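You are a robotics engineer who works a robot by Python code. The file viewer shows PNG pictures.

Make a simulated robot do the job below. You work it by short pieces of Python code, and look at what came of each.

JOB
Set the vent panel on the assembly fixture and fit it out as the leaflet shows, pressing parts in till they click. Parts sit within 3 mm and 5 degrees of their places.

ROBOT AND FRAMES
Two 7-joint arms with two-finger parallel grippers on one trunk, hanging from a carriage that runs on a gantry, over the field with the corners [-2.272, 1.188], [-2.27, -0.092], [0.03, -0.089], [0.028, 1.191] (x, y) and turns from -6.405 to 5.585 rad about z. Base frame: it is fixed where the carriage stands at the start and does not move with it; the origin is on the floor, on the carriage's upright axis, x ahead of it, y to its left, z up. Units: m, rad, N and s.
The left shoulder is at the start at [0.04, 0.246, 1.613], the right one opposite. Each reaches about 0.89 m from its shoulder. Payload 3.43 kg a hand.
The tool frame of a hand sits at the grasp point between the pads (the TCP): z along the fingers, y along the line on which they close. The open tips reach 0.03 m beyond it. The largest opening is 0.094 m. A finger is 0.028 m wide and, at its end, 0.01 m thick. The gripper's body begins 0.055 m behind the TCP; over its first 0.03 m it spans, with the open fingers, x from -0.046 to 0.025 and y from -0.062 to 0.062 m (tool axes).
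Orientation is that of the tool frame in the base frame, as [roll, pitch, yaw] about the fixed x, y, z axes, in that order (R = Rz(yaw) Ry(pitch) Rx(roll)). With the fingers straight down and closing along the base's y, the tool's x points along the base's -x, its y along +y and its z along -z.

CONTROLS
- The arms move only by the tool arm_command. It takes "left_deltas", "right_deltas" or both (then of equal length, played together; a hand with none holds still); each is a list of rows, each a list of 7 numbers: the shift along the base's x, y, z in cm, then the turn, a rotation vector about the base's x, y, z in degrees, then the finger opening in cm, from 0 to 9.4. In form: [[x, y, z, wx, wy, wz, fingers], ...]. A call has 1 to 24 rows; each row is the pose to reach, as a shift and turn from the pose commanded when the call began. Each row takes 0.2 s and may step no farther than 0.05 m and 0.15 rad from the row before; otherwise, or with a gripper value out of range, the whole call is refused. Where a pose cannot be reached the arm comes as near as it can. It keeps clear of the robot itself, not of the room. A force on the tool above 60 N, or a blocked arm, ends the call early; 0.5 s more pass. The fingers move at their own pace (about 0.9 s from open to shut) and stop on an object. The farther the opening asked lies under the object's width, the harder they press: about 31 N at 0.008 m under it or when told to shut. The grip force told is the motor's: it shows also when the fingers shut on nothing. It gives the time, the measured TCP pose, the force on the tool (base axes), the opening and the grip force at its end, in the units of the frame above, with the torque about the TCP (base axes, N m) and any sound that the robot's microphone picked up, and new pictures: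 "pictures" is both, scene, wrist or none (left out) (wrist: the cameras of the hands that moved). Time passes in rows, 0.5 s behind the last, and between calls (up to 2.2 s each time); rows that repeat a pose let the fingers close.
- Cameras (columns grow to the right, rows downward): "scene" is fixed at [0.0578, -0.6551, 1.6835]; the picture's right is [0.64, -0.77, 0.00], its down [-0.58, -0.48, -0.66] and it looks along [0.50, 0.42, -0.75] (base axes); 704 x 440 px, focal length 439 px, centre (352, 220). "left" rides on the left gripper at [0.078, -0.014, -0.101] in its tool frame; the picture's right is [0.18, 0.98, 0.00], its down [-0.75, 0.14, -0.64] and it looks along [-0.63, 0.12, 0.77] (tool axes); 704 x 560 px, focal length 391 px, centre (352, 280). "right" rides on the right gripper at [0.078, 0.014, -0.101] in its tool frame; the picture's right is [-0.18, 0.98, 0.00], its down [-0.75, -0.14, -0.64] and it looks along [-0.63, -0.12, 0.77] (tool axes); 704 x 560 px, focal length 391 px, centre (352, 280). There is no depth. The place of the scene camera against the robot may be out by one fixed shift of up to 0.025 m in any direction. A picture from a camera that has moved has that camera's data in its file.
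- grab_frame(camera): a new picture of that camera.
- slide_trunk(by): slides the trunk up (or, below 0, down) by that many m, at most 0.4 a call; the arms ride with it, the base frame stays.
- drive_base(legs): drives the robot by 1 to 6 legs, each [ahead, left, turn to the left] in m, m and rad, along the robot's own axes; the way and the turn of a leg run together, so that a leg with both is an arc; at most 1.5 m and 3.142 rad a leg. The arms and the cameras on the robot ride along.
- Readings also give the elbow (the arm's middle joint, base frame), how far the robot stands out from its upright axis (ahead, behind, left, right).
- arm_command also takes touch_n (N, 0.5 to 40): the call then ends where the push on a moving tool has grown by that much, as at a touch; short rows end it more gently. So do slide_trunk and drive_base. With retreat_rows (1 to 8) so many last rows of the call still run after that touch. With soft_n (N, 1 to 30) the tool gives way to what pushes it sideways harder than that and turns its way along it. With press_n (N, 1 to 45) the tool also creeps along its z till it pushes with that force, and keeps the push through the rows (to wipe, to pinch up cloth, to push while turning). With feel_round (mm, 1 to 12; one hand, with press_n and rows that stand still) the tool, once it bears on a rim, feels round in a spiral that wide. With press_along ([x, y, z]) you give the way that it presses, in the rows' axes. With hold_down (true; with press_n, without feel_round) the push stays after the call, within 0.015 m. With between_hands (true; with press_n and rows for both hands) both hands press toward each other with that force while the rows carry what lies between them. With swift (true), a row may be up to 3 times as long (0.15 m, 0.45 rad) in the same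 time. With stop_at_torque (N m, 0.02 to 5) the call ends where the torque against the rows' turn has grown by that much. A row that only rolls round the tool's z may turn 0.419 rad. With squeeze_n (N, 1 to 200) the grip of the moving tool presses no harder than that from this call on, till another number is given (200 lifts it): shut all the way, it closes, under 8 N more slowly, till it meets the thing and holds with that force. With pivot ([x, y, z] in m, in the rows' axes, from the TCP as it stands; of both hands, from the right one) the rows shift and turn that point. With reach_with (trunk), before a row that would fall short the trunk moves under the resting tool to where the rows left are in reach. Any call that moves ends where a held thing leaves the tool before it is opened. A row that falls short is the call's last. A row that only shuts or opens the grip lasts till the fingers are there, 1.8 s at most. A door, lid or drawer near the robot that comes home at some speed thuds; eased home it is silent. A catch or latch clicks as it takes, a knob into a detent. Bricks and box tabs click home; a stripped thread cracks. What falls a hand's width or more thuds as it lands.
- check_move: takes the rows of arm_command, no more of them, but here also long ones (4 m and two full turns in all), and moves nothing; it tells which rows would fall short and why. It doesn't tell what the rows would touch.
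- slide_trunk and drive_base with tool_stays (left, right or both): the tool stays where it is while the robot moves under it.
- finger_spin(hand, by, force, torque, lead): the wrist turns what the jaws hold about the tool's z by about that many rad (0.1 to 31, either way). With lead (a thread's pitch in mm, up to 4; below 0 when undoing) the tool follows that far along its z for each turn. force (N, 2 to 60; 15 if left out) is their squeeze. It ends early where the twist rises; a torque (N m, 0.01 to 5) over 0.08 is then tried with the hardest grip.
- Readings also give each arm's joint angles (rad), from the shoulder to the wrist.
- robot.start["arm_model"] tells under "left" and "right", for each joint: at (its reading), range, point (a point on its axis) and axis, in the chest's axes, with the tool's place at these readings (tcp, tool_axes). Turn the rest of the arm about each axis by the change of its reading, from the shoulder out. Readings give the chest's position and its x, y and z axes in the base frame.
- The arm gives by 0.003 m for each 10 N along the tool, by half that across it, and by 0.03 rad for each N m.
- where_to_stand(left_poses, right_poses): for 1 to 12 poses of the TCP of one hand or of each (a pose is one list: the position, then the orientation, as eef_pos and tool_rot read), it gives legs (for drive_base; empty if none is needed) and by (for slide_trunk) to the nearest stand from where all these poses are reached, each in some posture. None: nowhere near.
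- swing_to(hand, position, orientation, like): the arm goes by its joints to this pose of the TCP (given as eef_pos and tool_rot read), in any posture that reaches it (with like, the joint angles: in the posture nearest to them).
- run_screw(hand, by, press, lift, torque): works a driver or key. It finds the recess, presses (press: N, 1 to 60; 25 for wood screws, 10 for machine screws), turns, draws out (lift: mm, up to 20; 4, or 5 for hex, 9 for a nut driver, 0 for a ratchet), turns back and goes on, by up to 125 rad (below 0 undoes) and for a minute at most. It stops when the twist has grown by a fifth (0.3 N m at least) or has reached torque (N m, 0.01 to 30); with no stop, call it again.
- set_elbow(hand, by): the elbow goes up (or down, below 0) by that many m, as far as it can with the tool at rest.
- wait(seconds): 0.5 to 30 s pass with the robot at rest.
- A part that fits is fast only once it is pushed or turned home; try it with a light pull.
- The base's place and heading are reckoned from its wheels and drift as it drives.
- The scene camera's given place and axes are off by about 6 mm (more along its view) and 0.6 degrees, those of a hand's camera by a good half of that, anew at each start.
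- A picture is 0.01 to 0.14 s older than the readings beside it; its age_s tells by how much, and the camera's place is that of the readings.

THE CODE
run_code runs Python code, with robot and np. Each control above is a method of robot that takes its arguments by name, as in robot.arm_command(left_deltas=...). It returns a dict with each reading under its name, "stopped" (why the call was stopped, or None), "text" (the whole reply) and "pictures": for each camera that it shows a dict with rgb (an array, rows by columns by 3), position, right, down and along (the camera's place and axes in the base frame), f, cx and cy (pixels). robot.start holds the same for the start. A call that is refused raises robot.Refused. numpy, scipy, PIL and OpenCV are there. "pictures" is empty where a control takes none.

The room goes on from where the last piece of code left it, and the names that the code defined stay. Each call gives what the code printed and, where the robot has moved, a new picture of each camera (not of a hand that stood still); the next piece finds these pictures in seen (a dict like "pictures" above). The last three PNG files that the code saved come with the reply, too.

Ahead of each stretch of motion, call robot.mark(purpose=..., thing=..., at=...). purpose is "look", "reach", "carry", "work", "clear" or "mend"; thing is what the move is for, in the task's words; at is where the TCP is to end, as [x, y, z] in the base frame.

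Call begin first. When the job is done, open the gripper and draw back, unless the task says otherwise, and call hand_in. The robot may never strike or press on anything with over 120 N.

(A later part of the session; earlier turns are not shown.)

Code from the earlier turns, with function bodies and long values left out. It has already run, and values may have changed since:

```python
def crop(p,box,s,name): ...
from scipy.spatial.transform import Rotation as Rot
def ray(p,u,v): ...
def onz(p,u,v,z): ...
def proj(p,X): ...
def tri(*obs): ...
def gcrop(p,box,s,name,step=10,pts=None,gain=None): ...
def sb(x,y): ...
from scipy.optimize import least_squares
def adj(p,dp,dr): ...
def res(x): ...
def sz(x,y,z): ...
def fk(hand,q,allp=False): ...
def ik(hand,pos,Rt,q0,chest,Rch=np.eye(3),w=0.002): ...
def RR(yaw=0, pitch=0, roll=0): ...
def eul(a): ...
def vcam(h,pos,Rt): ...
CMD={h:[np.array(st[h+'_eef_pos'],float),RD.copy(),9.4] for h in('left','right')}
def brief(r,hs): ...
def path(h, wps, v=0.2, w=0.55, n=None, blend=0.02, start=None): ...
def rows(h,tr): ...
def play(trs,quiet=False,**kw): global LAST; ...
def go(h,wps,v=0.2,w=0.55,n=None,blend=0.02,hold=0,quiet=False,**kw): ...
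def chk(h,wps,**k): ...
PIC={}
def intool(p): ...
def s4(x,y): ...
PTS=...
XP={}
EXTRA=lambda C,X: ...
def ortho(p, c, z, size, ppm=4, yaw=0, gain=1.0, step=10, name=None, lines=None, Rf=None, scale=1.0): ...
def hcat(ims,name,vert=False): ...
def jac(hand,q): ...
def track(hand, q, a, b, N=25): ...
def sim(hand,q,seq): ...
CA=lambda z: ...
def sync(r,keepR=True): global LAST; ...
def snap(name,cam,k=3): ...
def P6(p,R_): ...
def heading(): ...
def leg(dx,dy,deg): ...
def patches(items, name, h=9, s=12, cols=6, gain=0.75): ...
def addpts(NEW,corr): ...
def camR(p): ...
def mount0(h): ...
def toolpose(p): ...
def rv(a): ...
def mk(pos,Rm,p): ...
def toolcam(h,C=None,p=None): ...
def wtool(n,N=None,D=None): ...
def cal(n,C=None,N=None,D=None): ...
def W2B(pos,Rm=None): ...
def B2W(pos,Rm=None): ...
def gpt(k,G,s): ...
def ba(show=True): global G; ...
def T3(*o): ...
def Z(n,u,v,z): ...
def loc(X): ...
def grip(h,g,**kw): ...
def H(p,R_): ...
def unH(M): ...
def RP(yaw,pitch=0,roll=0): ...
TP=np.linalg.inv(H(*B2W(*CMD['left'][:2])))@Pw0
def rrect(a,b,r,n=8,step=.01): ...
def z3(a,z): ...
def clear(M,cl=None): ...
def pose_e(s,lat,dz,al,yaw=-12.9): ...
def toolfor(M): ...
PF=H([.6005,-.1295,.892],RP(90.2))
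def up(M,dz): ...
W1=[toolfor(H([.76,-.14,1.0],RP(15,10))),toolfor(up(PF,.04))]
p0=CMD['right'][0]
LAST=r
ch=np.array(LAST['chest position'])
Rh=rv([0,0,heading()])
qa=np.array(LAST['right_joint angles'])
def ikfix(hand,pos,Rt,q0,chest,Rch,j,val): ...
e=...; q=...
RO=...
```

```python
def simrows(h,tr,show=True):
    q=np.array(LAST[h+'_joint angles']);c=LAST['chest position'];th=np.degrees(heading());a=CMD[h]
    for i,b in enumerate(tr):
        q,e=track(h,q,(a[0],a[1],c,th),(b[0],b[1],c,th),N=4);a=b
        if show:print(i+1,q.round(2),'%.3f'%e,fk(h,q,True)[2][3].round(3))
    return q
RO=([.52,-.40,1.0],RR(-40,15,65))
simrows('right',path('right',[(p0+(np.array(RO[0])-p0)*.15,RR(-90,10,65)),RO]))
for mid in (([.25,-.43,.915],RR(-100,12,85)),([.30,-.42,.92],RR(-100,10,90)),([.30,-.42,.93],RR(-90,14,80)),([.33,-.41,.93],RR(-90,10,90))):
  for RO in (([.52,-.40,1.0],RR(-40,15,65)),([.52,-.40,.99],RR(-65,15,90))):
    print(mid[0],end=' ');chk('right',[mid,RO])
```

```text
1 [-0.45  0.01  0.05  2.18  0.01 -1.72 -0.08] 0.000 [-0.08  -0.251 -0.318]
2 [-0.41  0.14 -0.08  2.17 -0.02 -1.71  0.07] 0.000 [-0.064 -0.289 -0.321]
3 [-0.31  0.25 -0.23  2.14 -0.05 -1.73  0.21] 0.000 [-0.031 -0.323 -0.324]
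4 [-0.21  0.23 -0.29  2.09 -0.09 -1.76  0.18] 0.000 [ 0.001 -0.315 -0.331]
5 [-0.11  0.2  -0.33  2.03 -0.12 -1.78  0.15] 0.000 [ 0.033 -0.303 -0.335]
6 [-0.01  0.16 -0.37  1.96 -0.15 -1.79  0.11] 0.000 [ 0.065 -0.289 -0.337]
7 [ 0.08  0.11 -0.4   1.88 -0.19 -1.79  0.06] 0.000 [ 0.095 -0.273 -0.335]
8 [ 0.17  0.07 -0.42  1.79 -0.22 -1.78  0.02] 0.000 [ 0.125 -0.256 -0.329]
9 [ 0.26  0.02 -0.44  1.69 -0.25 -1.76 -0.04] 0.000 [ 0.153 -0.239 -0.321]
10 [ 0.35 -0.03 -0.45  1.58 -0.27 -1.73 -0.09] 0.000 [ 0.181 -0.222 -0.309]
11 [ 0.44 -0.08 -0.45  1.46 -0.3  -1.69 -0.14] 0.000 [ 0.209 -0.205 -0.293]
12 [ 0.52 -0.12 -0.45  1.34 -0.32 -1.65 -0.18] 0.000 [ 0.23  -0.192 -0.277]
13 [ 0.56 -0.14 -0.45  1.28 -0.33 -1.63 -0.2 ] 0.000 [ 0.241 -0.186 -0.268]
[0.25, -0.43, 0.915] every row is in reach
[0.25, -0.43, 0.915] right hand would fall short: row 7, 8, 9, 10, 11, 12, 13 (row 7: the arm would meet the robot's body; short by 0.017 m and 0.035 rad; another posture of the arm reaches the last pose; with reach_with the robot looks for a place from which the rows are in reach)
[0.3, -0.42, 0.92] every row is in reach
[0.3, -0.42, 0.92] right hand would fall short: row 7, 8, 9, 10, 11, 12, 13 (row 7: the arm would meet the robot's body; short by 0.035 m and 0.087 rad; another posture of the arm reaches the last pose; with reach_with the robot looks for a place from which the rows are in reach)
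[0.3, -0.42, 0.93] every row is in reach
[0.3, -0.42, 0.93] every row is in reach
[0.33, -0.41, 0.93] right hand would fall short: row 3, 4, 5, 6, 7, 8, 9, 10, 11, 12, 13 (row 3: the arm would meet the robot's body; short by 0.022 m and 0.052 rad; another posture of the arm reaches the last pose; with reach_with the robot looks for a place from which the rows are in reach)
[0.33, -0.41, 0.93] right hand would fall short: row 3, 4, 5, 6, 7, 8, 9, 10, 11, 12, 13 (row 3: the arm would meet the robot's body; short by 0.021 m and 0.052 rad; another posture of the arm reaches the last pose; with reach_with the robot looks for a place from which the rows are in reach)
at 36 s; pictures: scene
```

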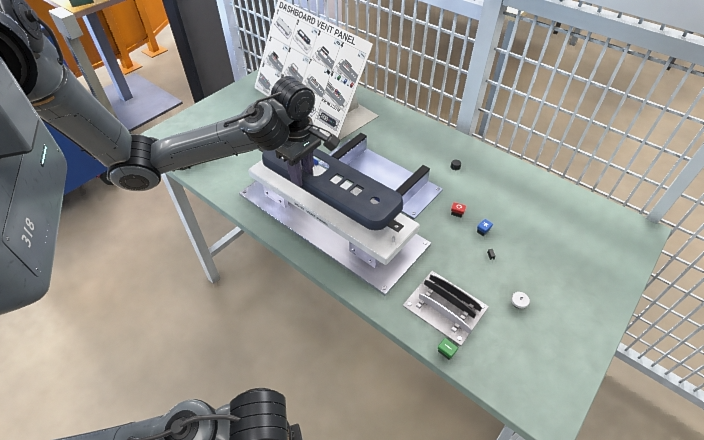

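```python
RO=([.51,-.42,1.01],RR(12,17,12))
print(vcam('right',*RO)['position'],proj(vcam('right',*RO),[[.586,-.337,.9],[.586,-.337,.935],[.6,-.265,.96],[.575,-.5,.82]]).round().tolist())
W2=[(p0+(np.array(RO[0])-p0)*.3-[0,0,.01],RR(-30,12,15)),RO]
chk('right',W2)
t=path('right',W2)
if robot.check_move(right_deltas=rows('right',t))['text'].startswith('every'):
    robot.mark(purpose='look',thing='locating pin of the assembly fixture',at=RO[0])
    play({'right':t});snap('R1','right');snap('L12','left')
```

```text
[ 0.4074 -0.4438  1.0844] [[444.0, 214.0], [451.0, 255.0], [547.0, 313.0], [218.0, 78.0]]
right hand would fall short: row 12, 13 (row 12: the arm would meet the robot's body; short by 0.029 m and 0.07 rad; another posture of the arm reaches the last pose; with reach_with the robot looks for a place from which the rows are in reach)
at 36 s; pictures: scene
```

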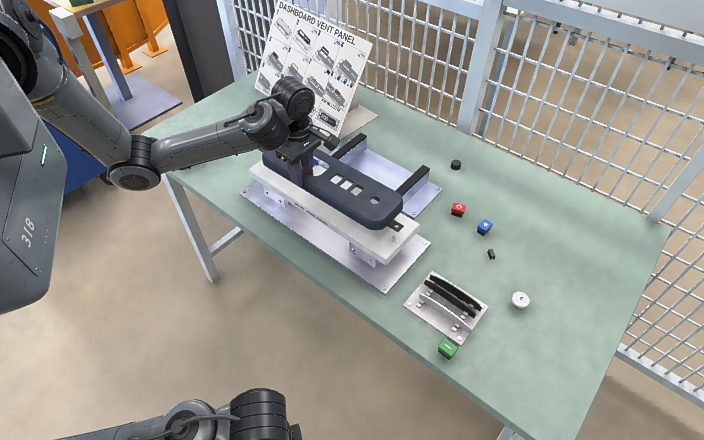

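```python
def ok(h,t):
    if len(t)>24:t=[t[int(i)] for i in np.linspace(0,len(t)-1,24)]
    s=robot.check_move(**{h+'_deltas':rows(h,t)})['text']
    if not s.startswith('every'):print('CHECK:',s)
    return s.startswith('every')
RO=([.51,-.415,1.005],RR(-17,19,47))
print(vcam('right',*RO)['position'],proj(vcam('right',*RO),[[.586,-.337,.9],[.586,-.337,.935],[.6,-.265,.96],[.575,-.5,.82]]).round().tolist())
W2=[(p0+(np.array(RO[0])-p0)*.3-[0,0,.01],RR(-30,12,18)),RO]
t=path('right',W2)
if ok('right',t):
    robot.mark(purpose='look',thing='locating pin of the assembly fixture',at=RO[0])
    play({'right':t});snap('R1','right');snap('L12','left')
```

```text
[ 0.4071 -0.4326  1.0807] [[456.0, 240.0], [453.0, 283.0], [541.0, 362.0], [260.0, 65.0]]
t 38.8 stopped: None
  right pos [0.5114, -0.4134, 1.0069] rot [-2.897, 0.222, -2.586] F [-0.2, 0.5, -0.4] T [0.01, 0.01, 0.02] w 0.0941 gf 0.0 
   q [0.459, -0.138, -0.339, 1.422, -0.312, -1.571, -0.414] elbow [0.1056, -0.3537, 1.1] cmd [ 0.51  -0.415  1.005]
   right joints allow a turn about the tool's z of : [2.793, -5.061]
at 39 s; pictures: scene, right
```

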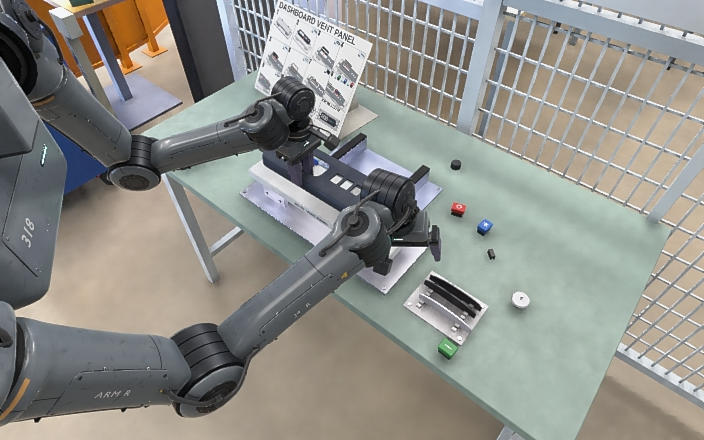

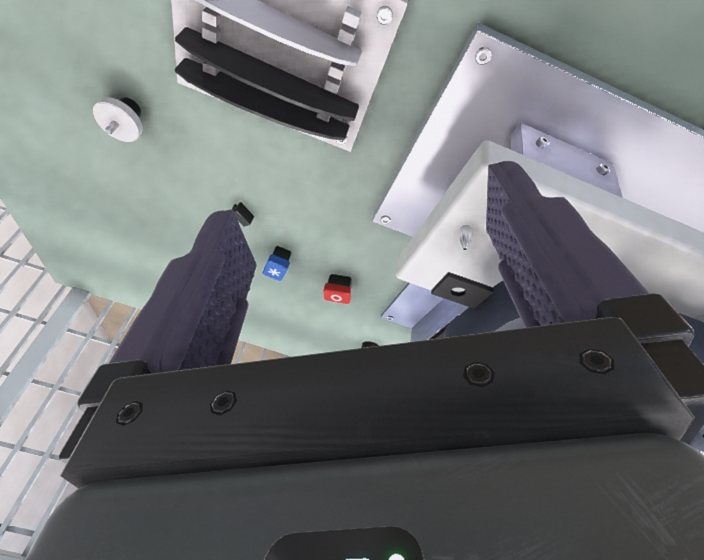

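```python
NEW={'pinRt':[('R1',466,250),('S2',393.6,235.6)],'boltR':[('R1',543.5,142),('S2',370.3,260.5)],'boltR2':[('R1',604,169),('S2',353.7,250.3)],'baseNR':[('R1',477,29),('S2',385,293.7)],
'baseFR':[('R1',374,221),('S2',431,242.5)],'fb1':[('R1',483,56.5),('S2',384.5,287.5)],'fb2':[('R1',385.5,219.5),('S2',425,243)],'sr2':[('R1',350.5,151),('S2',432.5,271.3)],'rb3':[('R1',391.5,318)],
'red':[('R1',336,298),('L6',65,168),('S2',458.8,206.5)],'sb1':[('R1',384.5,16),('R0',280.5,277),('S2',409.5,303.7)],'dialtip':[('R1',109,131),('S2',521.7,297.3)],'blue':[('R1',274.5,272.5),('S2',485.5,224.5)],
'hole':[('R1',458,291.5),('S5',395.5,225.5)],'tc1':[('R1',431,291.5),('S5',404.5,225.5)],'tc2':[('R1',447.5,273),('S5',398.5,231.5)]}
it=[(k,*o) for k,v in NEW.items() for o in v]
patches(it[:24],'a.png',gain=1);patches(it[24:],'b.png',gain=1)
gcrop(PIC['R1'],(400,200,520,320),9,'c.png',10)
```

```text
at 39 s; pictures: a.png, b.png, c.png
```

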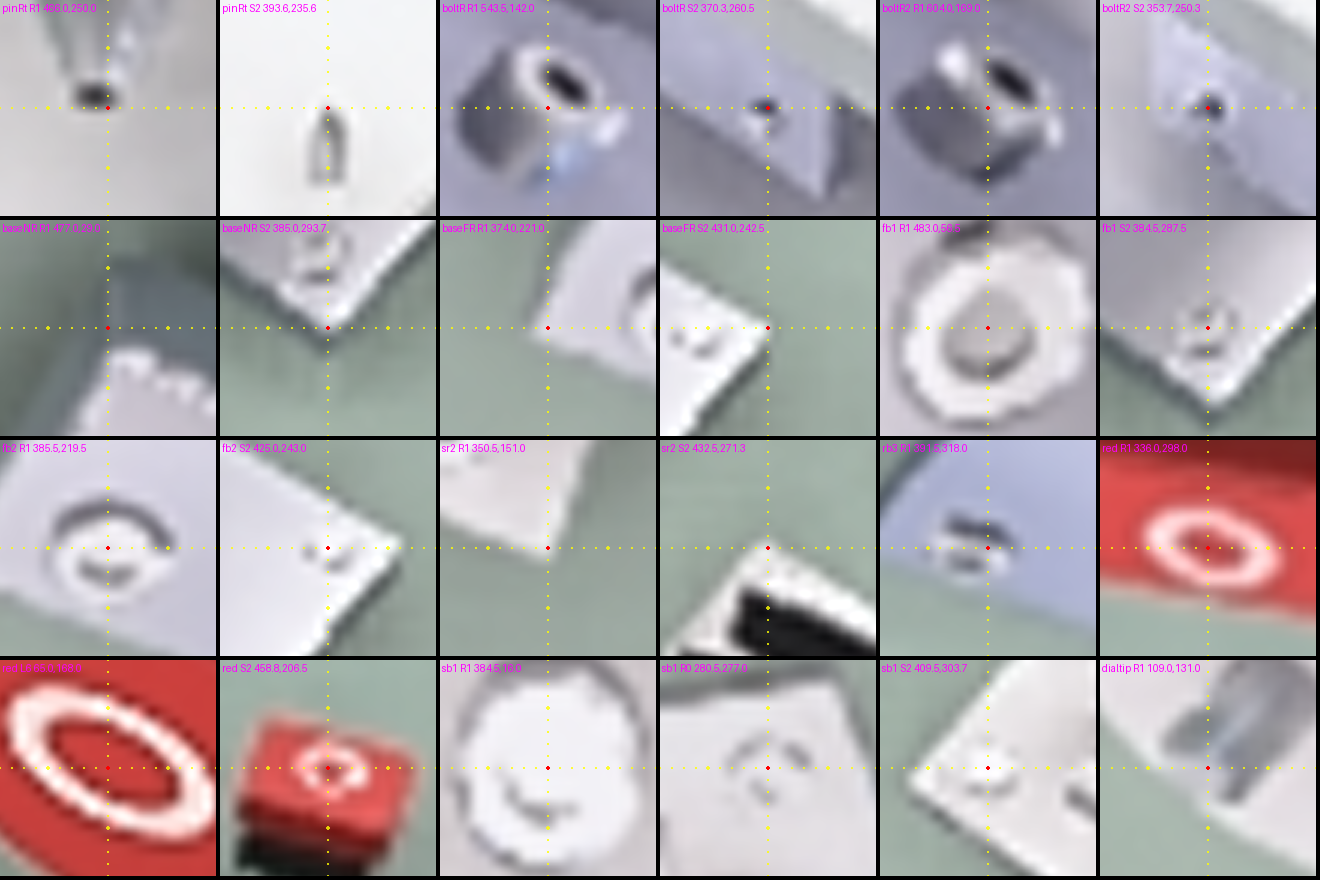

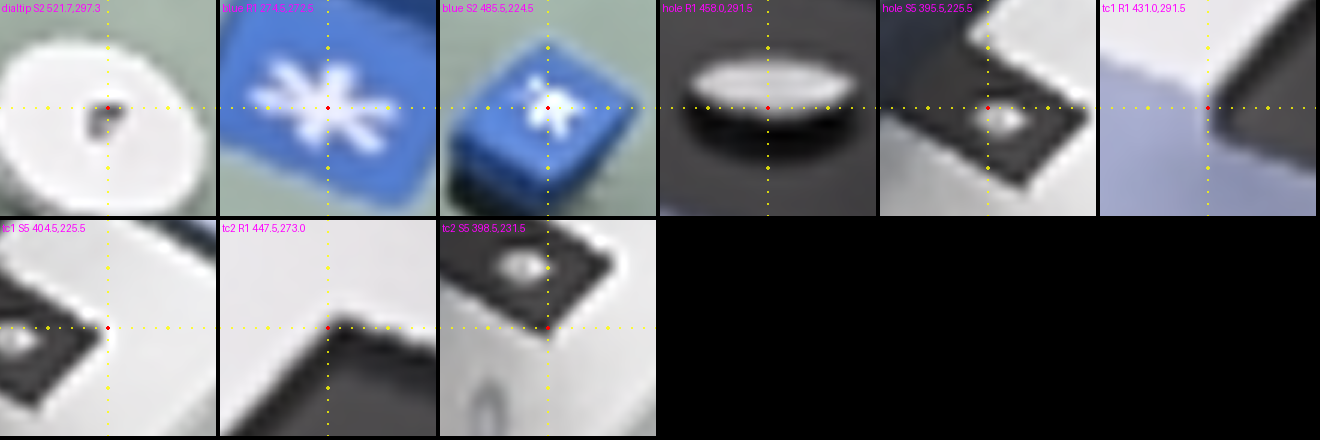

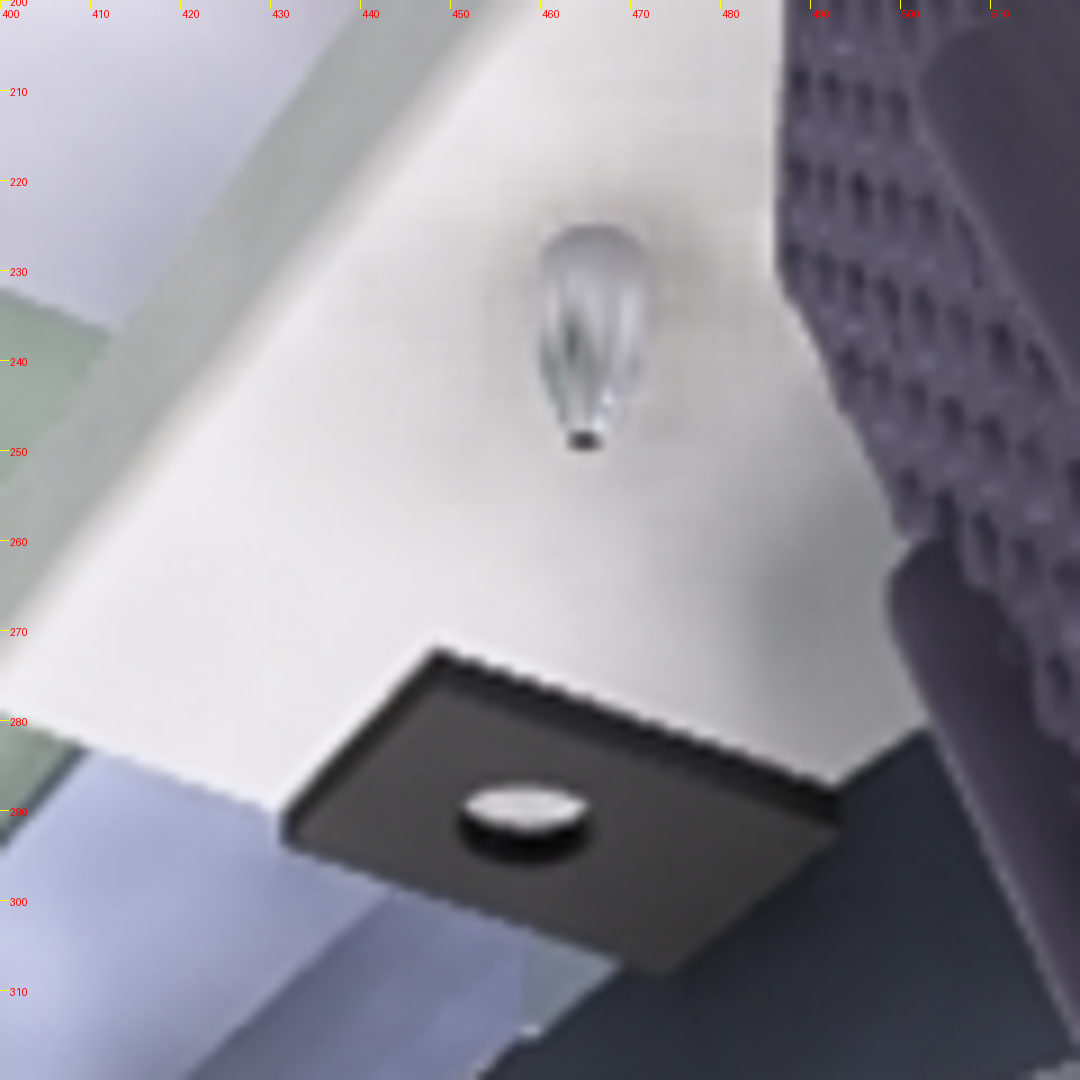

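```python
PTS['red']=[('L0',41,301)]
for k in('boltR','boltR2','baseNR','sr2'):PTS[k]=[o for o in PTS[k] if o[0]!='S']
addpts(NEW,[(-1.2,-1),(0,.3),(1.5,-1.9),(-.2,-.2),(1.8,-2.3),(0,0),(.9,1.4),(0,.3),(-1.3,.7),(.3,-.2),(0,.6),(-.1,.7),(0,1),(0,.2),(0,1.3),(0,-.5),(-1.3,.6),(.3,0),(.3,-.5),(.3,.1),(-.3,1.3),(.2,1.2),(-.2,0),None,
None,(-.4,0),(-.2,-.1),(.4,.1),(.8,.6),(-.2,2),(-.6,.7),(.6,2.4),(0,-.2)])
PTS['pinLt']=[('L0',410.8,243),('S2',266,156.3)]
PTS['rb1'].append(('L7',669.5,34.3));PTS['rb2'].append(('L7',572.5,276.7));PTS['h1b'].append(('L7',301.7,30.8));PTS['h1c'].append(('L7',205.7,10.3))
ba()
```

```text
{'scene': array([-0.0036, -0.0012, -0.0143, -0.0046,  0.0022, -0.0035]), 'left': array([ 0.002 ,  0.0016, -0.0027,  0.0042,  0.0058, -0.0016]), 'right': array([ 0.001 , -0.0035, -0.0005,  0.0035,  0.003 ,  0.0038])} 
sd [0.0004 0.0002 0.0007 0.0009 0.0015 0.0012 0.0004 0.0002 0.0007 0.0009 0.0016 0.0011] cost 287.0457803060063 n 149 
G [ 0.0256  0.0384  0.0211 -0.065   0.0461 -0.0747  0.0248  0.0136  0.0296  0.0007] 
SD {0: array([0., 0., 0.]), 4: array([ 0.0006, -0.0005, -0.0009])}
topFL [0.6684 0.0984 0.8845] [0.0027 0.0014 0.0033] L0[-0.0, 0.1] S[-0.1, 0.2]
baseNR [ 0.5074 -0.3783  0.8084] [0.001  0.0006 0.0018] R0[0.1, 0.0] R1[-0.0, -0.1] S2[0.2, -0.4]
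boltL [0.5431 0.0458 0.83  ] [0.001  0.0008 0.0019] L0[0.1, -0.1] R0[-0.1, 0.2]
boltR [ 0.5419 -0.3041  0.8301] [0.0007 0.0006 0.001 ] R0[-0.1, -0.1] L0[0.1, -0.6] R1[-0.3, 0.7] S2[-0.8, 1.0]
topNR [ 0.5362 -0.3536  0.8885] [0.0017 0.0007 0.002 ] R0[-0.0, -0.0] S[0.0, -0.0]
red [ 0.8276 -0.3752  0.8304] [0.001  0.0008 0.0011] L0[-0.1, 1.3] R1[-0.1, -0.0] L6[0.1, -0.4] S2[-0.1, 0.1]
rb1 [0.7522 0.0298 0.8064] [0.0008 0.0004 0.0009] L0[0.1, 0.2] S[-0.2, 0.4] L1[-0.0, 0.7] L3[0.3, -0.4] L6[-0.5, -0.2] L7[0.1, 0.1]
rb2 [0.8705 0.0297 0.8069] [0.001  0.0006 0.001 ] L0[0.0, 0.3] L1[0.1, 0.6] L3[0.1, -0.2] L6[-0.1, -0.1] L7[-0.0, -0.1]
sr1 [ 0.5118 -0.4248  0.8036] [0.0016 0.0009 0.0024] R0[0.1, 0.3] S[-0.1, 0.5]
sr2 [ 0.6311 -0.4241  0.8058] [0.0019 0.0007 0.0024] R0[0.3, 0.1] R1[-0.3, -0.2] S2[-0.5, -0.5]
boltR2 [ 0.542  -0.2541  0.8298] [0.0007 0.0005 0.001 ] R0[-0.1, -0.7] L0[0.0, -0.4] R1[-0.3, 0.7] S2[-0.8, 0.1]
rc1 [0.7426 0.0403 0.8029] [0.0016 0.0006 0.0021] L0[-0.0, 0.1] L1[0.0, -0.1]
h1a [ 0.7229 -0.104   0.8361] [0.0007 0.0005 0.0011] L0[0.4, -0.4] L1[-0.5, -1.0] L3[-0.1, 0.6] L6[0.3, 0.1]
h1b [ 0.7435 -0.1089  0.836 ] [0.0007 0.0005 0.0009] L0[0.0, 0.4] L1[0.0, 0.2] S[-0.1, -0.2] L3[0.1, -0.2] L6[0.0, -0.4] L7[-0.1, 0.1]
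h1c [ 0.7371 -0.1379  0.8364] [0.0007 0.0005 0.0009] L1[0.4, 0.4] S[0.5, 0.2] L3[-0.4, 0.1] L6[-0.1, -0.3] L7[0.1, -0.1]
knob [ 0.982  -0.2746  0.8183] [0.0017 0.0013 0.0015] L1[0.0, 0.2] S[-0.1, 0.5]
rb3 [ 0.7518 -0.2891  0.8081] [0.0009 0.001  0.0013] L3[-0.1, 0.3] L6[-0.0, 0.2] S2[0.0, 0.0] R1[37.2, -42.6]
rb4 [ 0.8684 -0.2883  0.8097] [0.0015 0.0011 0.0017] L6[0.0, -0.1] S2[0.2, -0.4]
rR2 [ 0.8751 -0.2506  0.8585] [0.0012 0.001  0.0012] L3[0.1, -0.1] L6[0.0, 0.0] S2[0.2, -0.2] L1[-0.2, -0.0]
rR3 [ 0.879  -0.231   0.8553] [0.0013 0.0011 0.0012] L3[-0.1, 0.1] L1[0.1, -0.3] S2[0.1, -0.4]
rL1 [ 0.8762 -0.0079  0.8569] [0.0019 0.0007 0.0018] L3[-0.1, -0.0] L6[0.1, -0.0] S2[0.3, -0.1]
rL2 [ 0.8745 -0.0314  0.8587] [0.0018 0.0006 0.0017] L3[-0.1, 0.2] L6[0.2, -0.2] S2[0.4, 0.0]
rL3 [ 0.7452 -0.0077  0.8564] [0.0008 0.0004 0.0009] L3[0.1, 0.3] L6[0.0, -0.0] L1[-0.2, -0.3] L0[0.1, -0.1]
lf [0.8465 0.0639 0.8037] [0.0009 0.0005 0.0009] L3[0.4, 0.2] L6[-0.1, 0.6] L1[0.2, -0.5] L2[-0.3, -0.2]
rc2 [0.8808 0.0401 0.8046] [0.001  0.0005 0.001 ] L3[-0.1, 0.2] L6[0.0, -0.2] L1[0.3, 0.1] L2[-0.1, -0.0]
pinRt [ 0.5818 -0.3387  0.9141] [0.0046 0.0026 0.0046] R1[0.1, 0.0] S2[0.4, 0.1]
baseFR [ 0.6988 -0.3774  0.8087] [0.0047 0.0013 0.0047] R1[-0.0, -0.0] S2[-0.0, -0.0]
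fb1 [ 0.5258 -0.3629  0.7931] [0.0035 0.0022 0.0085] R1[-0.0, -0.0] S2[-0.1, -0.0]
fb2 [ 0.6787 -0.3696  0.8203] [0.0051 0.0016 0.0052] R1[-0.1, -0.1] S2[-0.2, -0.5]
sb1 [ 0.5233 -0.435   0.8071] [0.0011 0.0007 0.002 ] R1[0.1, -0.1] R0[-0.0, -0.1] S2[0.4, -0.4]
blue [ 0.8164 -0.4575  0.8315] [0.0036 0.001  0.0026] R1[0.0, 0.0] S2[0.0, 0.1]
hole [ 0.5851 -0.3399  0.9457] [0.0036 0.002  0.003 ] R1[0.0, 0.0] S5[0.1, 0.0]
tc1 [ 0.5943 -0.3533  0.9472] [0.0036 0.0017 0.0028] R1[0.0, 0.0] S5[0.1, 0.1]
tc2 [ 0.5794 -0.3502  0.9414] [0.0039 0.002  0.0034] R1[0.0, 0.0] S5[0.1, 0.0]
pinLt [0.5858 0.0786 0.9097] [0.0022 0.0012 0.0033] L0[-0.0, 0.0] S2[-0.0, 0.0]
at 39 s; pictures: none, as the robot has not moved
```

```python
o_=[o for o in PTS['rb3'] if o[0]=='R1'];PTS['rb3']=[o for o in PTS['rb3'] if o[0]!='R1'];PTS['rb4']+=o_
def same(X,ks,i,s):return [(X[k][i]-np.mean([X[j][i] for j in ks]))/s for k in ks]
EXTRA=lambda C,X:same(X,['rb1','rb2','rb3','rb4'],2,.0002)+same(X,['pinLt','pinRt'],2,.0002)+same(X,['fb1','fb2'],2,.0002)+same(X,['baseNR','baseFR'],2,.0002)+same(X,['rR2','rR3','rL1','rL2','rL3'],2,.0002)+same(X,['sr1','sr2'],2,.0002)+same(X,['boltL','boltR','boltR2'],2,.0003)+[(X['fb1'][2]-X['baseNR'][2]-.002)/.001]
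ba(['pinLt','pinRt','hole','rb4','fb1','fb2','baseNR','baseFR','rb1','rb3'])
Tw=H(*wtool('L12'));print(Tw)
for s in(-1,1):print('model hole',(Tw@TP@[s*.2075,.0155,.003,1])[:3])
it=[]
for sn,ln in(('S2','L8'),('S3','L10'),('S4','L11'),('S5','L12')):
    for s in(-1,1):it.append((str(s),sn,*proj(cal(sn),(H(*wtool(ln))@TP@[s*.2075,.0155,.003,1])[:3])))
it.append(('-1','R1',*proj(cal('R1'),(Tw@TP@[-.2075,.0155,.003,1])[:3])))
patches(it,'a.png',cols=4,gain=.8)
```

```text
{'scene': array([-0.0021, -0.0023, -0.0095, -0.005 ,  0.0061, -0.0032]), 'left': array([ 0.002 ,  0.0015, -0.0028,  0.0037,  0.0069, -0.0018]), 'right': array([ 0.001 , -0.0034, -0.0006,  0.004 ,  0.0044,  0.0047])} 
sd [0.0004 0.0002 0.0007 0.0009 0.0014 0.0011 0.0004 0.0002 0.0007 0.0008 0.0014 0.0011] cost 76.58475779837534 n 170 
G [ 0.0253  0.0387  0.0212 -0.0648  0.0463 -0.0746  0.0246  0.0137  0.0299  0.0008] 
SD {0: array([0., 0., 0.]), 4: array([ 0.0003, -0.0003, -0.001 ])}
baseNR [ 0.5069 -0.3786  0.8082] [0.0009 0.0006 0.0016] R0[0.1, 0.1] R1[0.0, -0.1] S2[0.1, -0.3]
rb1 [0.7514 0.0299 0.8071] [0.0007 0.0004 0.0008] L0[0.1, 0.3] S[-0.2, 0.2] L1[-0.2, 0.9] L3[0.1, -0.2] L6[-0.4, -0.1] L7[0.2, -0.0]
rb3 [ 0.7515 -0.2891  0.8072] [0.0008 0.0008 0.0008] L3[-0.0, -0.0] L6[0.0, 0.1] S2[-0.1, 0.1]
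rb4 [ 0.8694 -0.2889  0.8073] [0.001  0.0008 0.0008] L6[0.4, -0.3] S2[0.4, -0.1] R1[-0.3, -0.4]
pinRt [ 0.5841 -0.3376  0.9113] [0.0024 0.0015 0.0025] R1[0.1, -0.0] S2[0.4, 0.0]
baseFR [ 0.6985 -0.378   0.8082] [0.0018 0.0008 0.0017] R1[0.0, 0.0] S2[0.0, 0.1]
fb1 [ 0.5183 -0.3677  0.8104] [0.001  0.0007 0.0019] R1[-0.0, -0.1] S2[-0.0, -1.0]
fb2 [ 0.6877 -0.3677  0.8104] [0.002  0.0008 0.0019] R1[0.2, -0.3] S2[0.5, -0.8]
hole [ 0.5868 -0.3392  0.944 ] [0.0033 0.0018 0.0027] R1[0.0, 0.0] S5[0.1, 0.0]
pinLt [0.5846 0.0782 0.9113] [0.0017 0.001  0.0025] L0[-0.0, 0.0] S2[-0.1, 0.0]
[[ 0.0058 -1.     -0.0014  0.5587]
 [-1.     -0.0058 -0.0025 -0.0859]
 [ 0.0025  0.0015 -1.      0.9801]
 [ 0.      0.      0.      1.    ]]
model hole [ 0.5864 -0.3385  0.9379]
model hole [0.5855 0.0765 0.9368]
at 39 s; pictures: a.png
```

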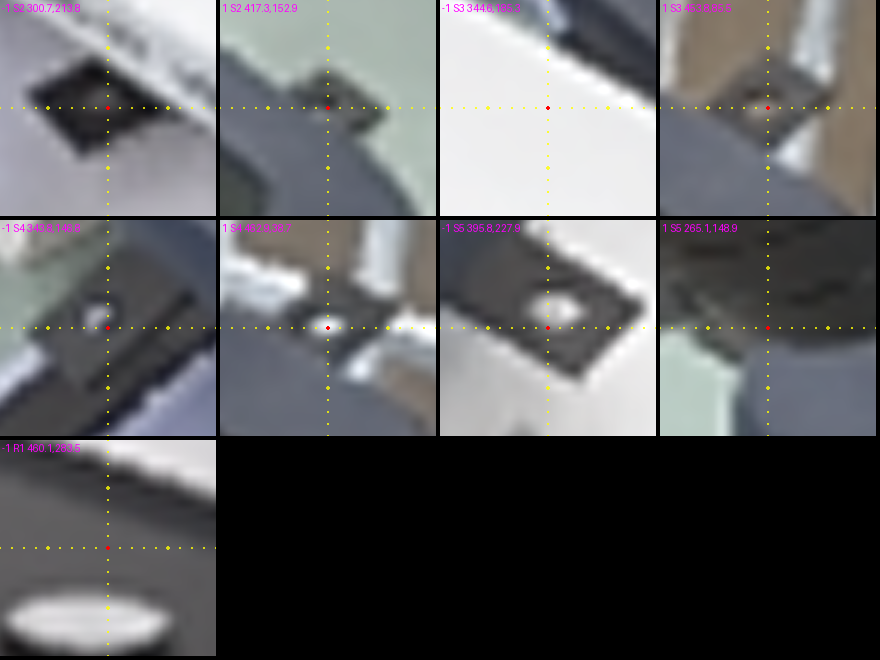

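```python
def incam(n,M): # camera n expressed in frame M
    c=cal(n);Ri=M[:3,:3].T;return mk(Ri@(c['position']-M[:3,3]),Ri@np.stack([c['right'],c['down'],c['along']],1),c)
def triP(obs):return tri(*[(incam(sn,H(*wtool(ln))@TP),u,v) for sn,ln,u,v in obs])
hN,e=triP([('S2','L8',300.3,213.2),('S4','L11',342.9,144.7),('S5','L12',396.3,226.1),('R1','L12',458.4,291.6)]);print(hN,e)
hF,e=triP([('S2','L8',417.6,153.0),('S3','L10',453.5,85.3),('S4','L11',461.9,38.3)]);print(hF,e)
for o in([('L0','L8',292.3,142.6),('S2','L8',293.8,212.6)],[('L0','L8',273.3,134.8),('S2','L8',299,218),('R1','L12',430.8,290)],[('L6','L8',345,248),('S2','L8',417,149.8)],[('L6','L8',326,245.8),('S2','L8',422.3,153.2)]):print(triP(o))
Mi=np.linalg.inv(H(*wtool('L7'))@np.linalg.inv(H(*wtool('L7')))@H(*wtool('L8'))@TP)
for k in('h1a','h1b','h1c'):print(k,(Mi@np.r_[XP[k],1])[:3])
hcat([ortho(incam(n,H(*wtool(n))@TP),(.04,0),.0285,(150,140),5,0,.6,10) for n in('L8','L12')],'a.png')
hcat([ortho(incam(sn,H(*wtool(n))@TP),(0,0),.0285,(460,140),3,0,.6,10) for sn,n in(('S3','L10'),('S4','L11'),('S5','L12'))],'b.png')
```

```text
[-0.208   0.0152  0.009 ] [array([ 0.2, -0.8]), array([0. , 0.9]), array([0., 0.]), array([ 0.3, -0.1])]
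[0.204  0.0127 0.0081] [array([-0.3, -0.4]), array([-0.1,  0.2]), array([0.6, 0.2])]
(array([-0.2214,  0.0269,  0.0067]), [array([-0. ,  0.1]), array([-0.,  0.])])
(array([-0.2208,  0.0047,  0.006 ]), [array([-1.4, -0.3]), array([-0.4, -0.2]), array([ 1.1, -1. ])])
(array([0.2165, 0.0262, 0.0045]), [array([-0.1, -0.7]), array([ 0.1, -0.2])])
(array([0.218 , 0.0048, 0.0043]), [array([-0. , -0.2]), array([ 0. , -0.1])])
h1a [-0.0359  0.0164  0.0277]
h1b [-0.0147  0.0161  0.0281]
h1c [-0.0146 -0.0136  0.0286]
at 39 s; pictures: a.png, b.png
```

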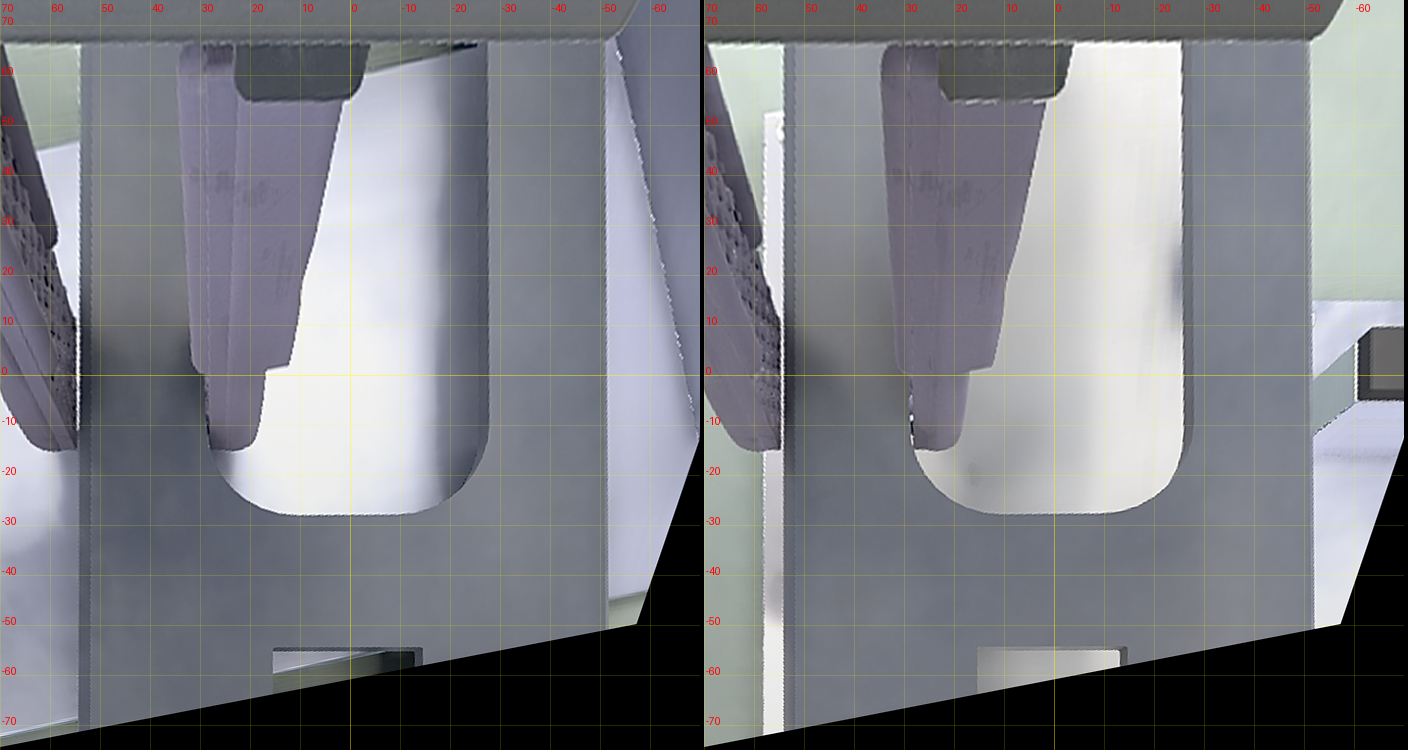

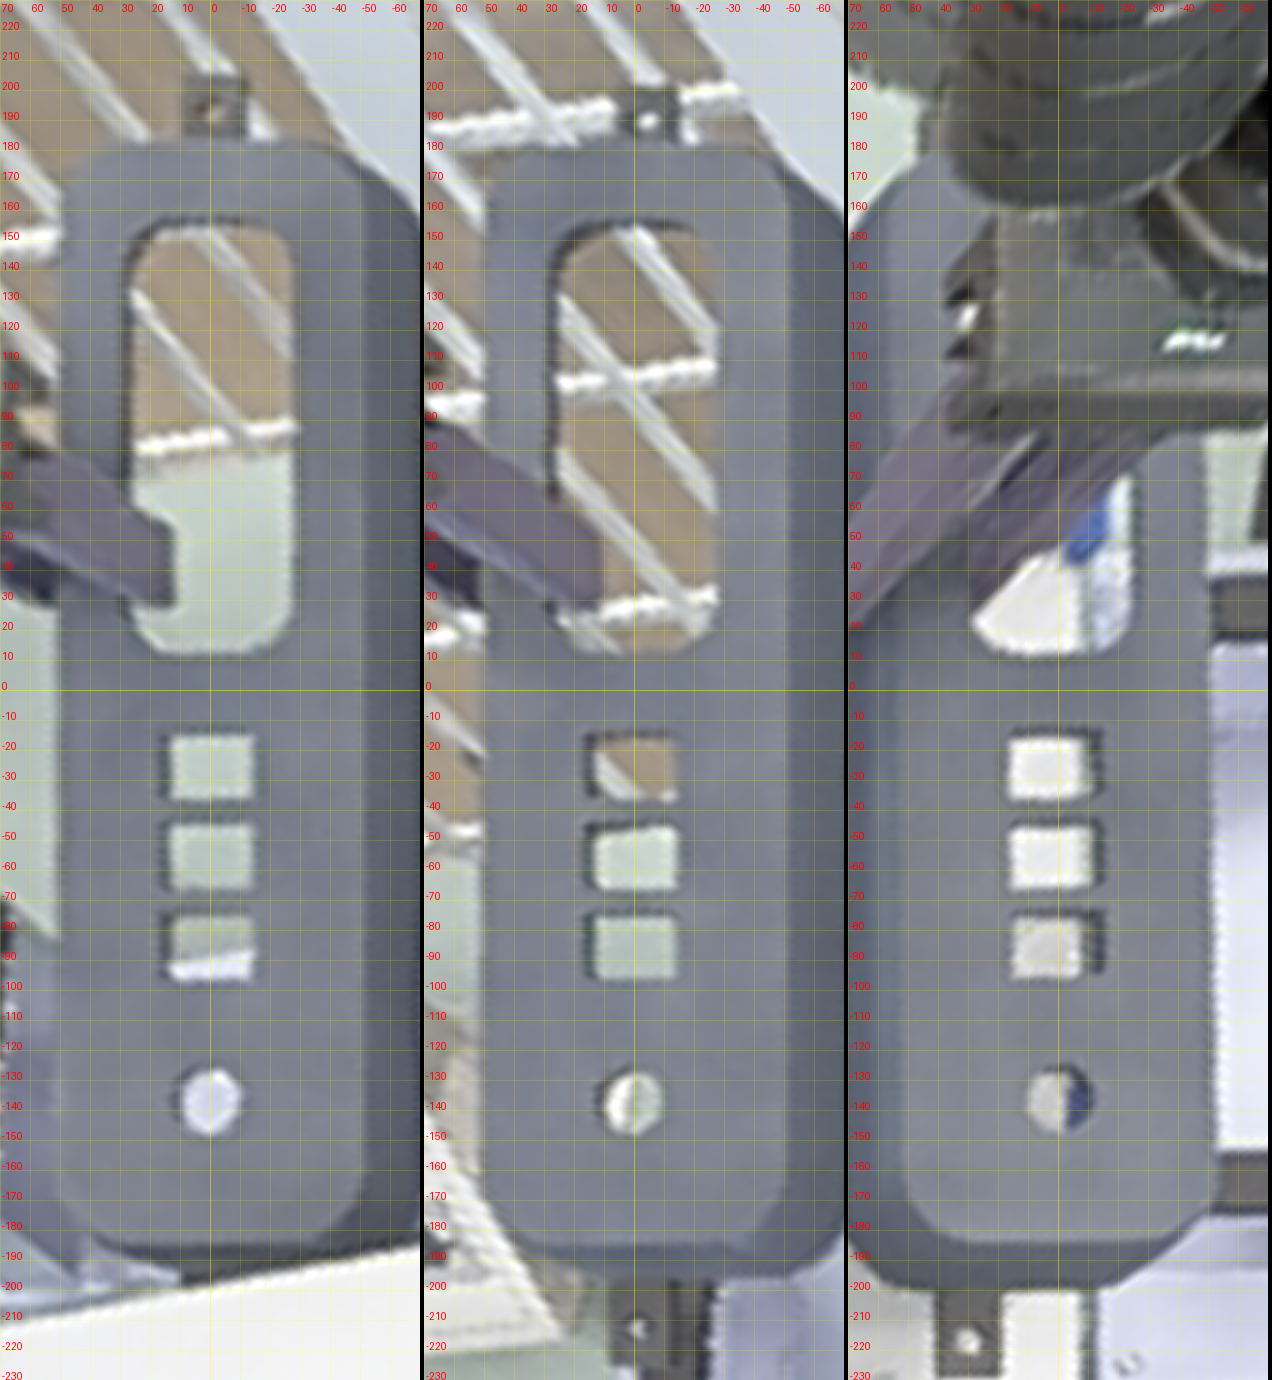

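```python
TP=TP@H([-.0014,0,.005],RP(0,-.15))
pl,pr=XP['pinLt'],XP['pinRt'];d=pl-pr;yawP=np.degrees(np.arctan2(d[1],d[0]))
PF=H([0,0,0],RP(yawP));PF[:3,3]=(pl+pr)/2-PF[:3,:3]@[0,.0154,0];PF[2,3]=.892;print(PF,yawP)
T=toolfor(up(PF,.022));print(T)
robot.mark(purpose='carry',thing='vent panel',at=toolfor(PF)[0].tolist())
go('left',[T],v=.05,hold=1)
snap('R2','right');snap('L13','left')
Tw=H(*wtool('L13'))
for s in(-1,1):print('model hole',(Tw@TP@[s*.2075,.0154,.003,1])[:3])
c=cal('R1')
gcrop(PIC['R2'],(420,200,520,300),10,'c.png',10,pts=proj(c,[(Tw@TP@[-.2075,.0154,.003,1])[:3]]+[pr+[0,0,z] for z in(0,.003,.006,.009)]))
```

```text
[[ 0.0012 -1.      0.      0.5998]
 [ 1.      0.0012  0.     -0.1297]
 [ 0.      0.      1.      0.892 ]
 [ 0.      0.      0.      1.    ]] 89.92962796165834
(array([ 0.5569, -0.0824,  0.9549]), array([[ 0.0032, -1.    ,  0.0001],
       [-1.    , -0.0032,  0.0026],
       [-0.0026, -0.0001, -1.    ]]))
t 40.0 stopped: None
  left pos [0.5573, -0.0828, 0.9566] rot [3.137, -0.003, -1.564] F [-0.9, 0.1, -1.4] T [0.13, 0.08, 0.02] w 0.0276 gf 31.0 
   q [0.12, 0.187, -0.166, 1.798, 0.592, -1.948, 1.73] elbow [0.283, 0.122, 1.0615] cmd [ 0.5569 -0.0824  0.9549]
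   left joints allow a turn about the tool's z of : [1.571, -1.396]
model hole [ 0.5847 -0.3377  0.9196]
model hole [0.5843 0.0773 0.9178]
at 40 s; pictures: scene, left, c.png
```

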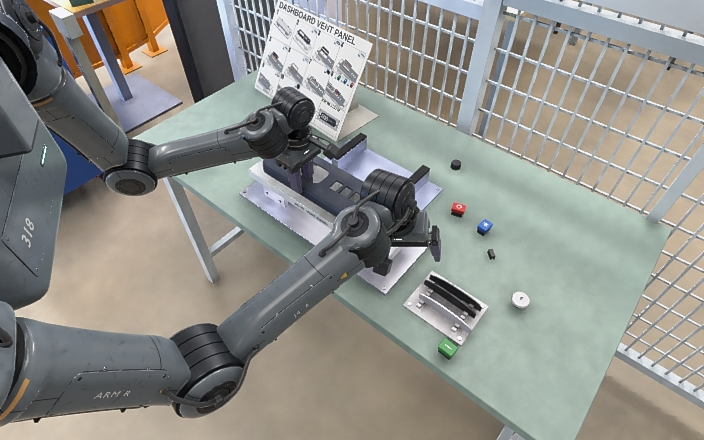

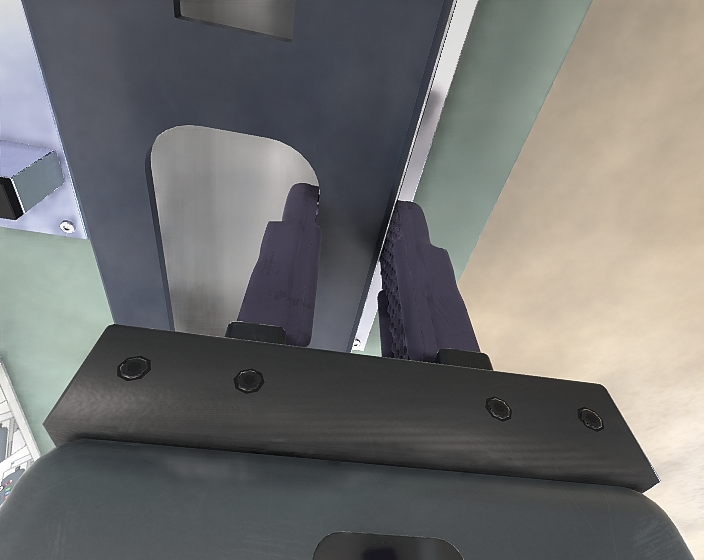

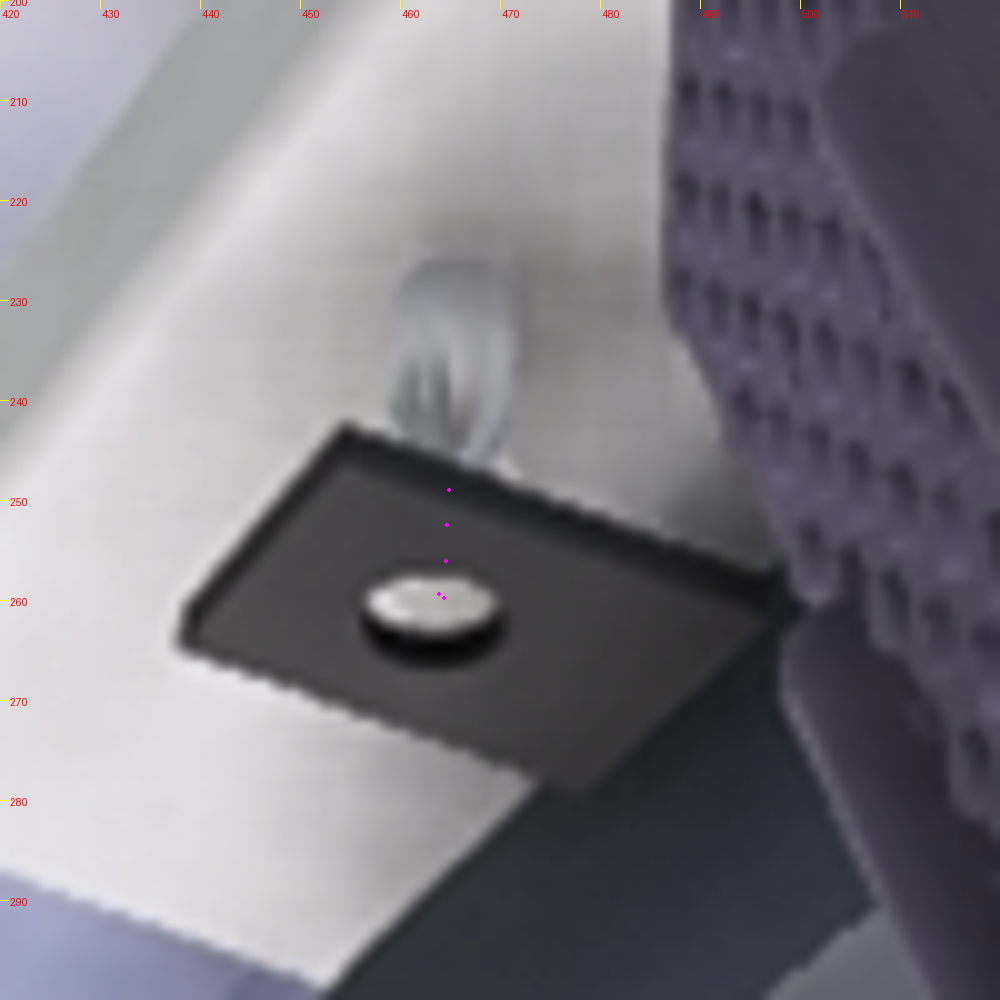

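```python
TP=TP@H([0.04,0,0],RP(0,-.3))@H([-0.04,0,0],np.eye(3))
PF[:3,3]+=[-.0004,.0005,0]
go('left',[toolfor(up(PF,.009))],v=.02,touch_n=4)
snap('R3','right');snap('L14','left');snap('S6','scene')
gcrop(PIC['R3'],(420,200,520,300),7,'c.png',10)
gcrop(PIC['S6'],(240,135,310,195),10,'b.png',10)
```

```text
t 41.2 stopped: None
  left pos [0.5569, -0.083, 0.9434] rot [-3.138, 0.007, -1.567] F [0.2, -0.5, -1.8] T [0.13, 0.1, -0.01] w 0.0276 gf 30.9 
   q [0.112, 0.18, -0.169, 1.773, 0.593, -1.913, 1.726] elbow [0.2792, 0.1175, 1.0602] cmd [ 0.5565 -0.0822  0.9419]
   left joints allow a turn about the tool's z of : [1.745, -1.571]
at 41 s; pictures: scene, left, c.png, b.png
```

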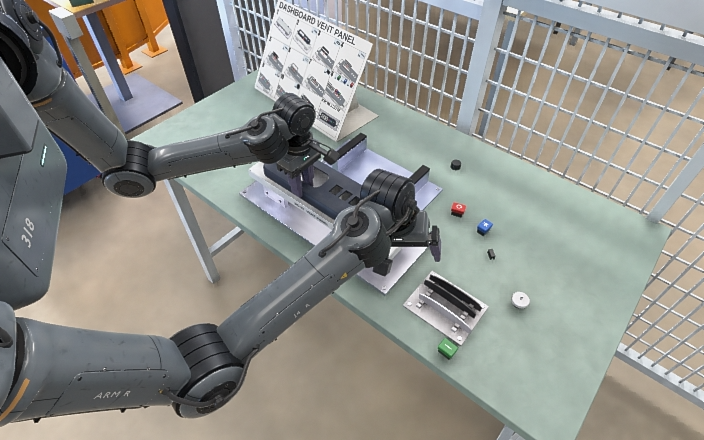

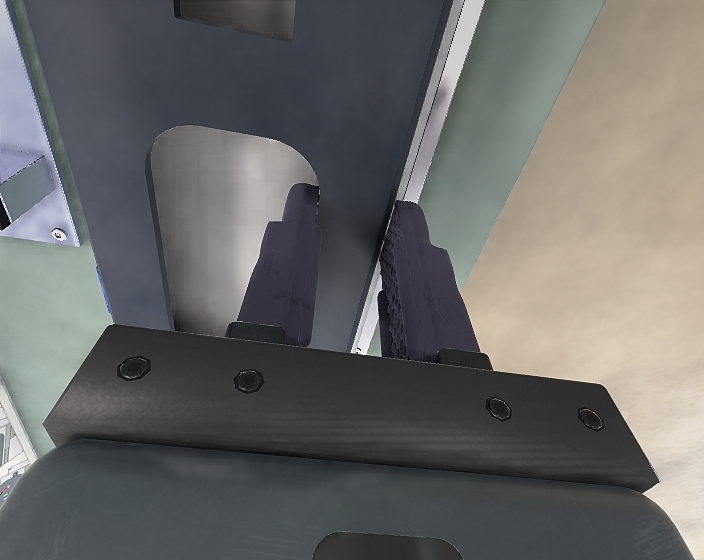

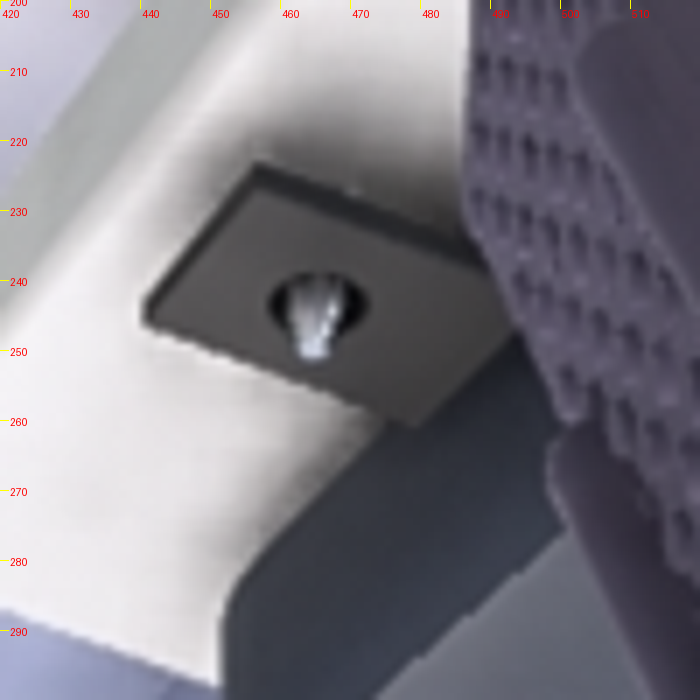

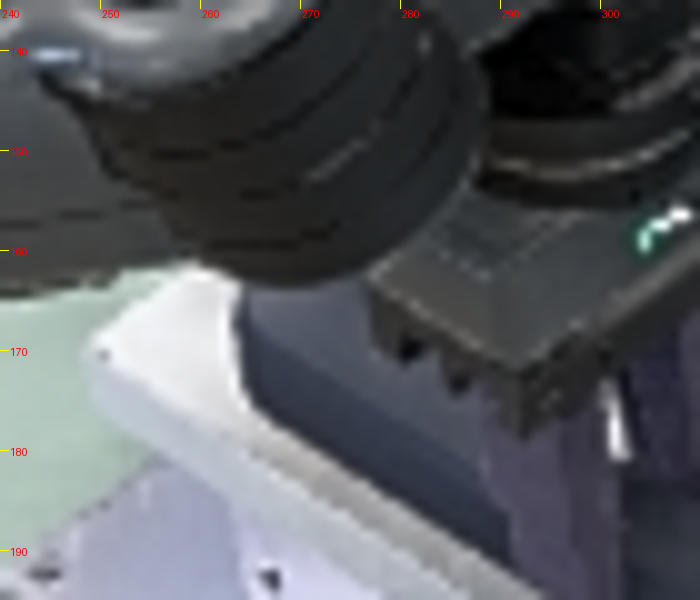

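```python
r=go('left',[toolfor(up(PF,-.006))],v=.012,touch_n=8)
snap('R4','right');snap('L15','left')
gcrop(PIC['R4'],(420,200,520,300),7,'c.png',10)
print(r['text'])
```

```text
t 43.0 stopped: stopped in row 7 (left hand): the force on the tool changed by as much as was asked; the commanded pose now lies on the row's line, as far along as the tool got
  left pos [0.5573, -0.0823, 0.9363] rot [-3.14, 0.005, -1.568] F [-0.6, -0.4, -2.5] T [0.09, 0.05, -0.06] w 0.0276 gf 31.0 
   q [0.106, 0.169, -0.164, 1.759, 0.595, -1.894, 1.717] elbow [0.2767, 0.1158, 1.0582] cmd [ 0.5573 -0.0823  0.9363]
   left joints allow a turn about the tool's z of : [1.745, -1.571]
   stopped in row 7 (left hand) : the force on the tool changed by as much as was asked; the commanded pose now lies on the row's line, as far along as the tool got
time_s: 43.0
left_eef_pos: [0.5573, -0.0823, 0.9363]
left_tool_rot: [-3.14, 0.005, -1.568]
left_force: [-0.6, -0.4, -2.5]
left_wrist_torque: [0.09, 0.05, -0.06]
left_grip_width: 0.0276
left_gripper_force: 31.0
left_joint angles: [0.106, 0.169, -0.164, 1.759, 0.595, -1.894, 1.717]
left_elbow: [0.2767, 0.1158, 1.0582]
right_eef_pos: [0.511, -0.4138, 1.0068]
right_tool_rot: [-2.894, 0.223, -2.588]
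right_force: [-0.5, 0.3, 0.4]
right_wrist_torque: [-0.01, 0.02, -0.03]
right_grip_width: 0.0941
right_gripper_force: 0.1
right_joint angles: [0.457, -0.136, -0.339, 1.424, -0.312, -1.571, -0.412]
right_elbow: [0.1029, -0.3503, 1.1004]
left joints allow a turn about the tool's z of: [1.745, -1.571]
trunk travel left (down, up): [-0.541, 0.24]
robot x, y, heading: [0.026, -0.0793, -0.563]
stands out: [0.653, 0.094, 0.36, 0.311]
chest position: [0.0247, -0.0775, 1.3888]
chest axes: [[0.8442, -0.5361, -0.0001], [0.5361, 0.8442, -0.0001], [0.0001, 0.0, 1.0]]
stopped in row 7 (left hand): the force on the tool changed by as much as was asked; the commanded pose now lies on the row's line, as far along as the tool got
at 43 s; pictures: scene, left, c.png
```

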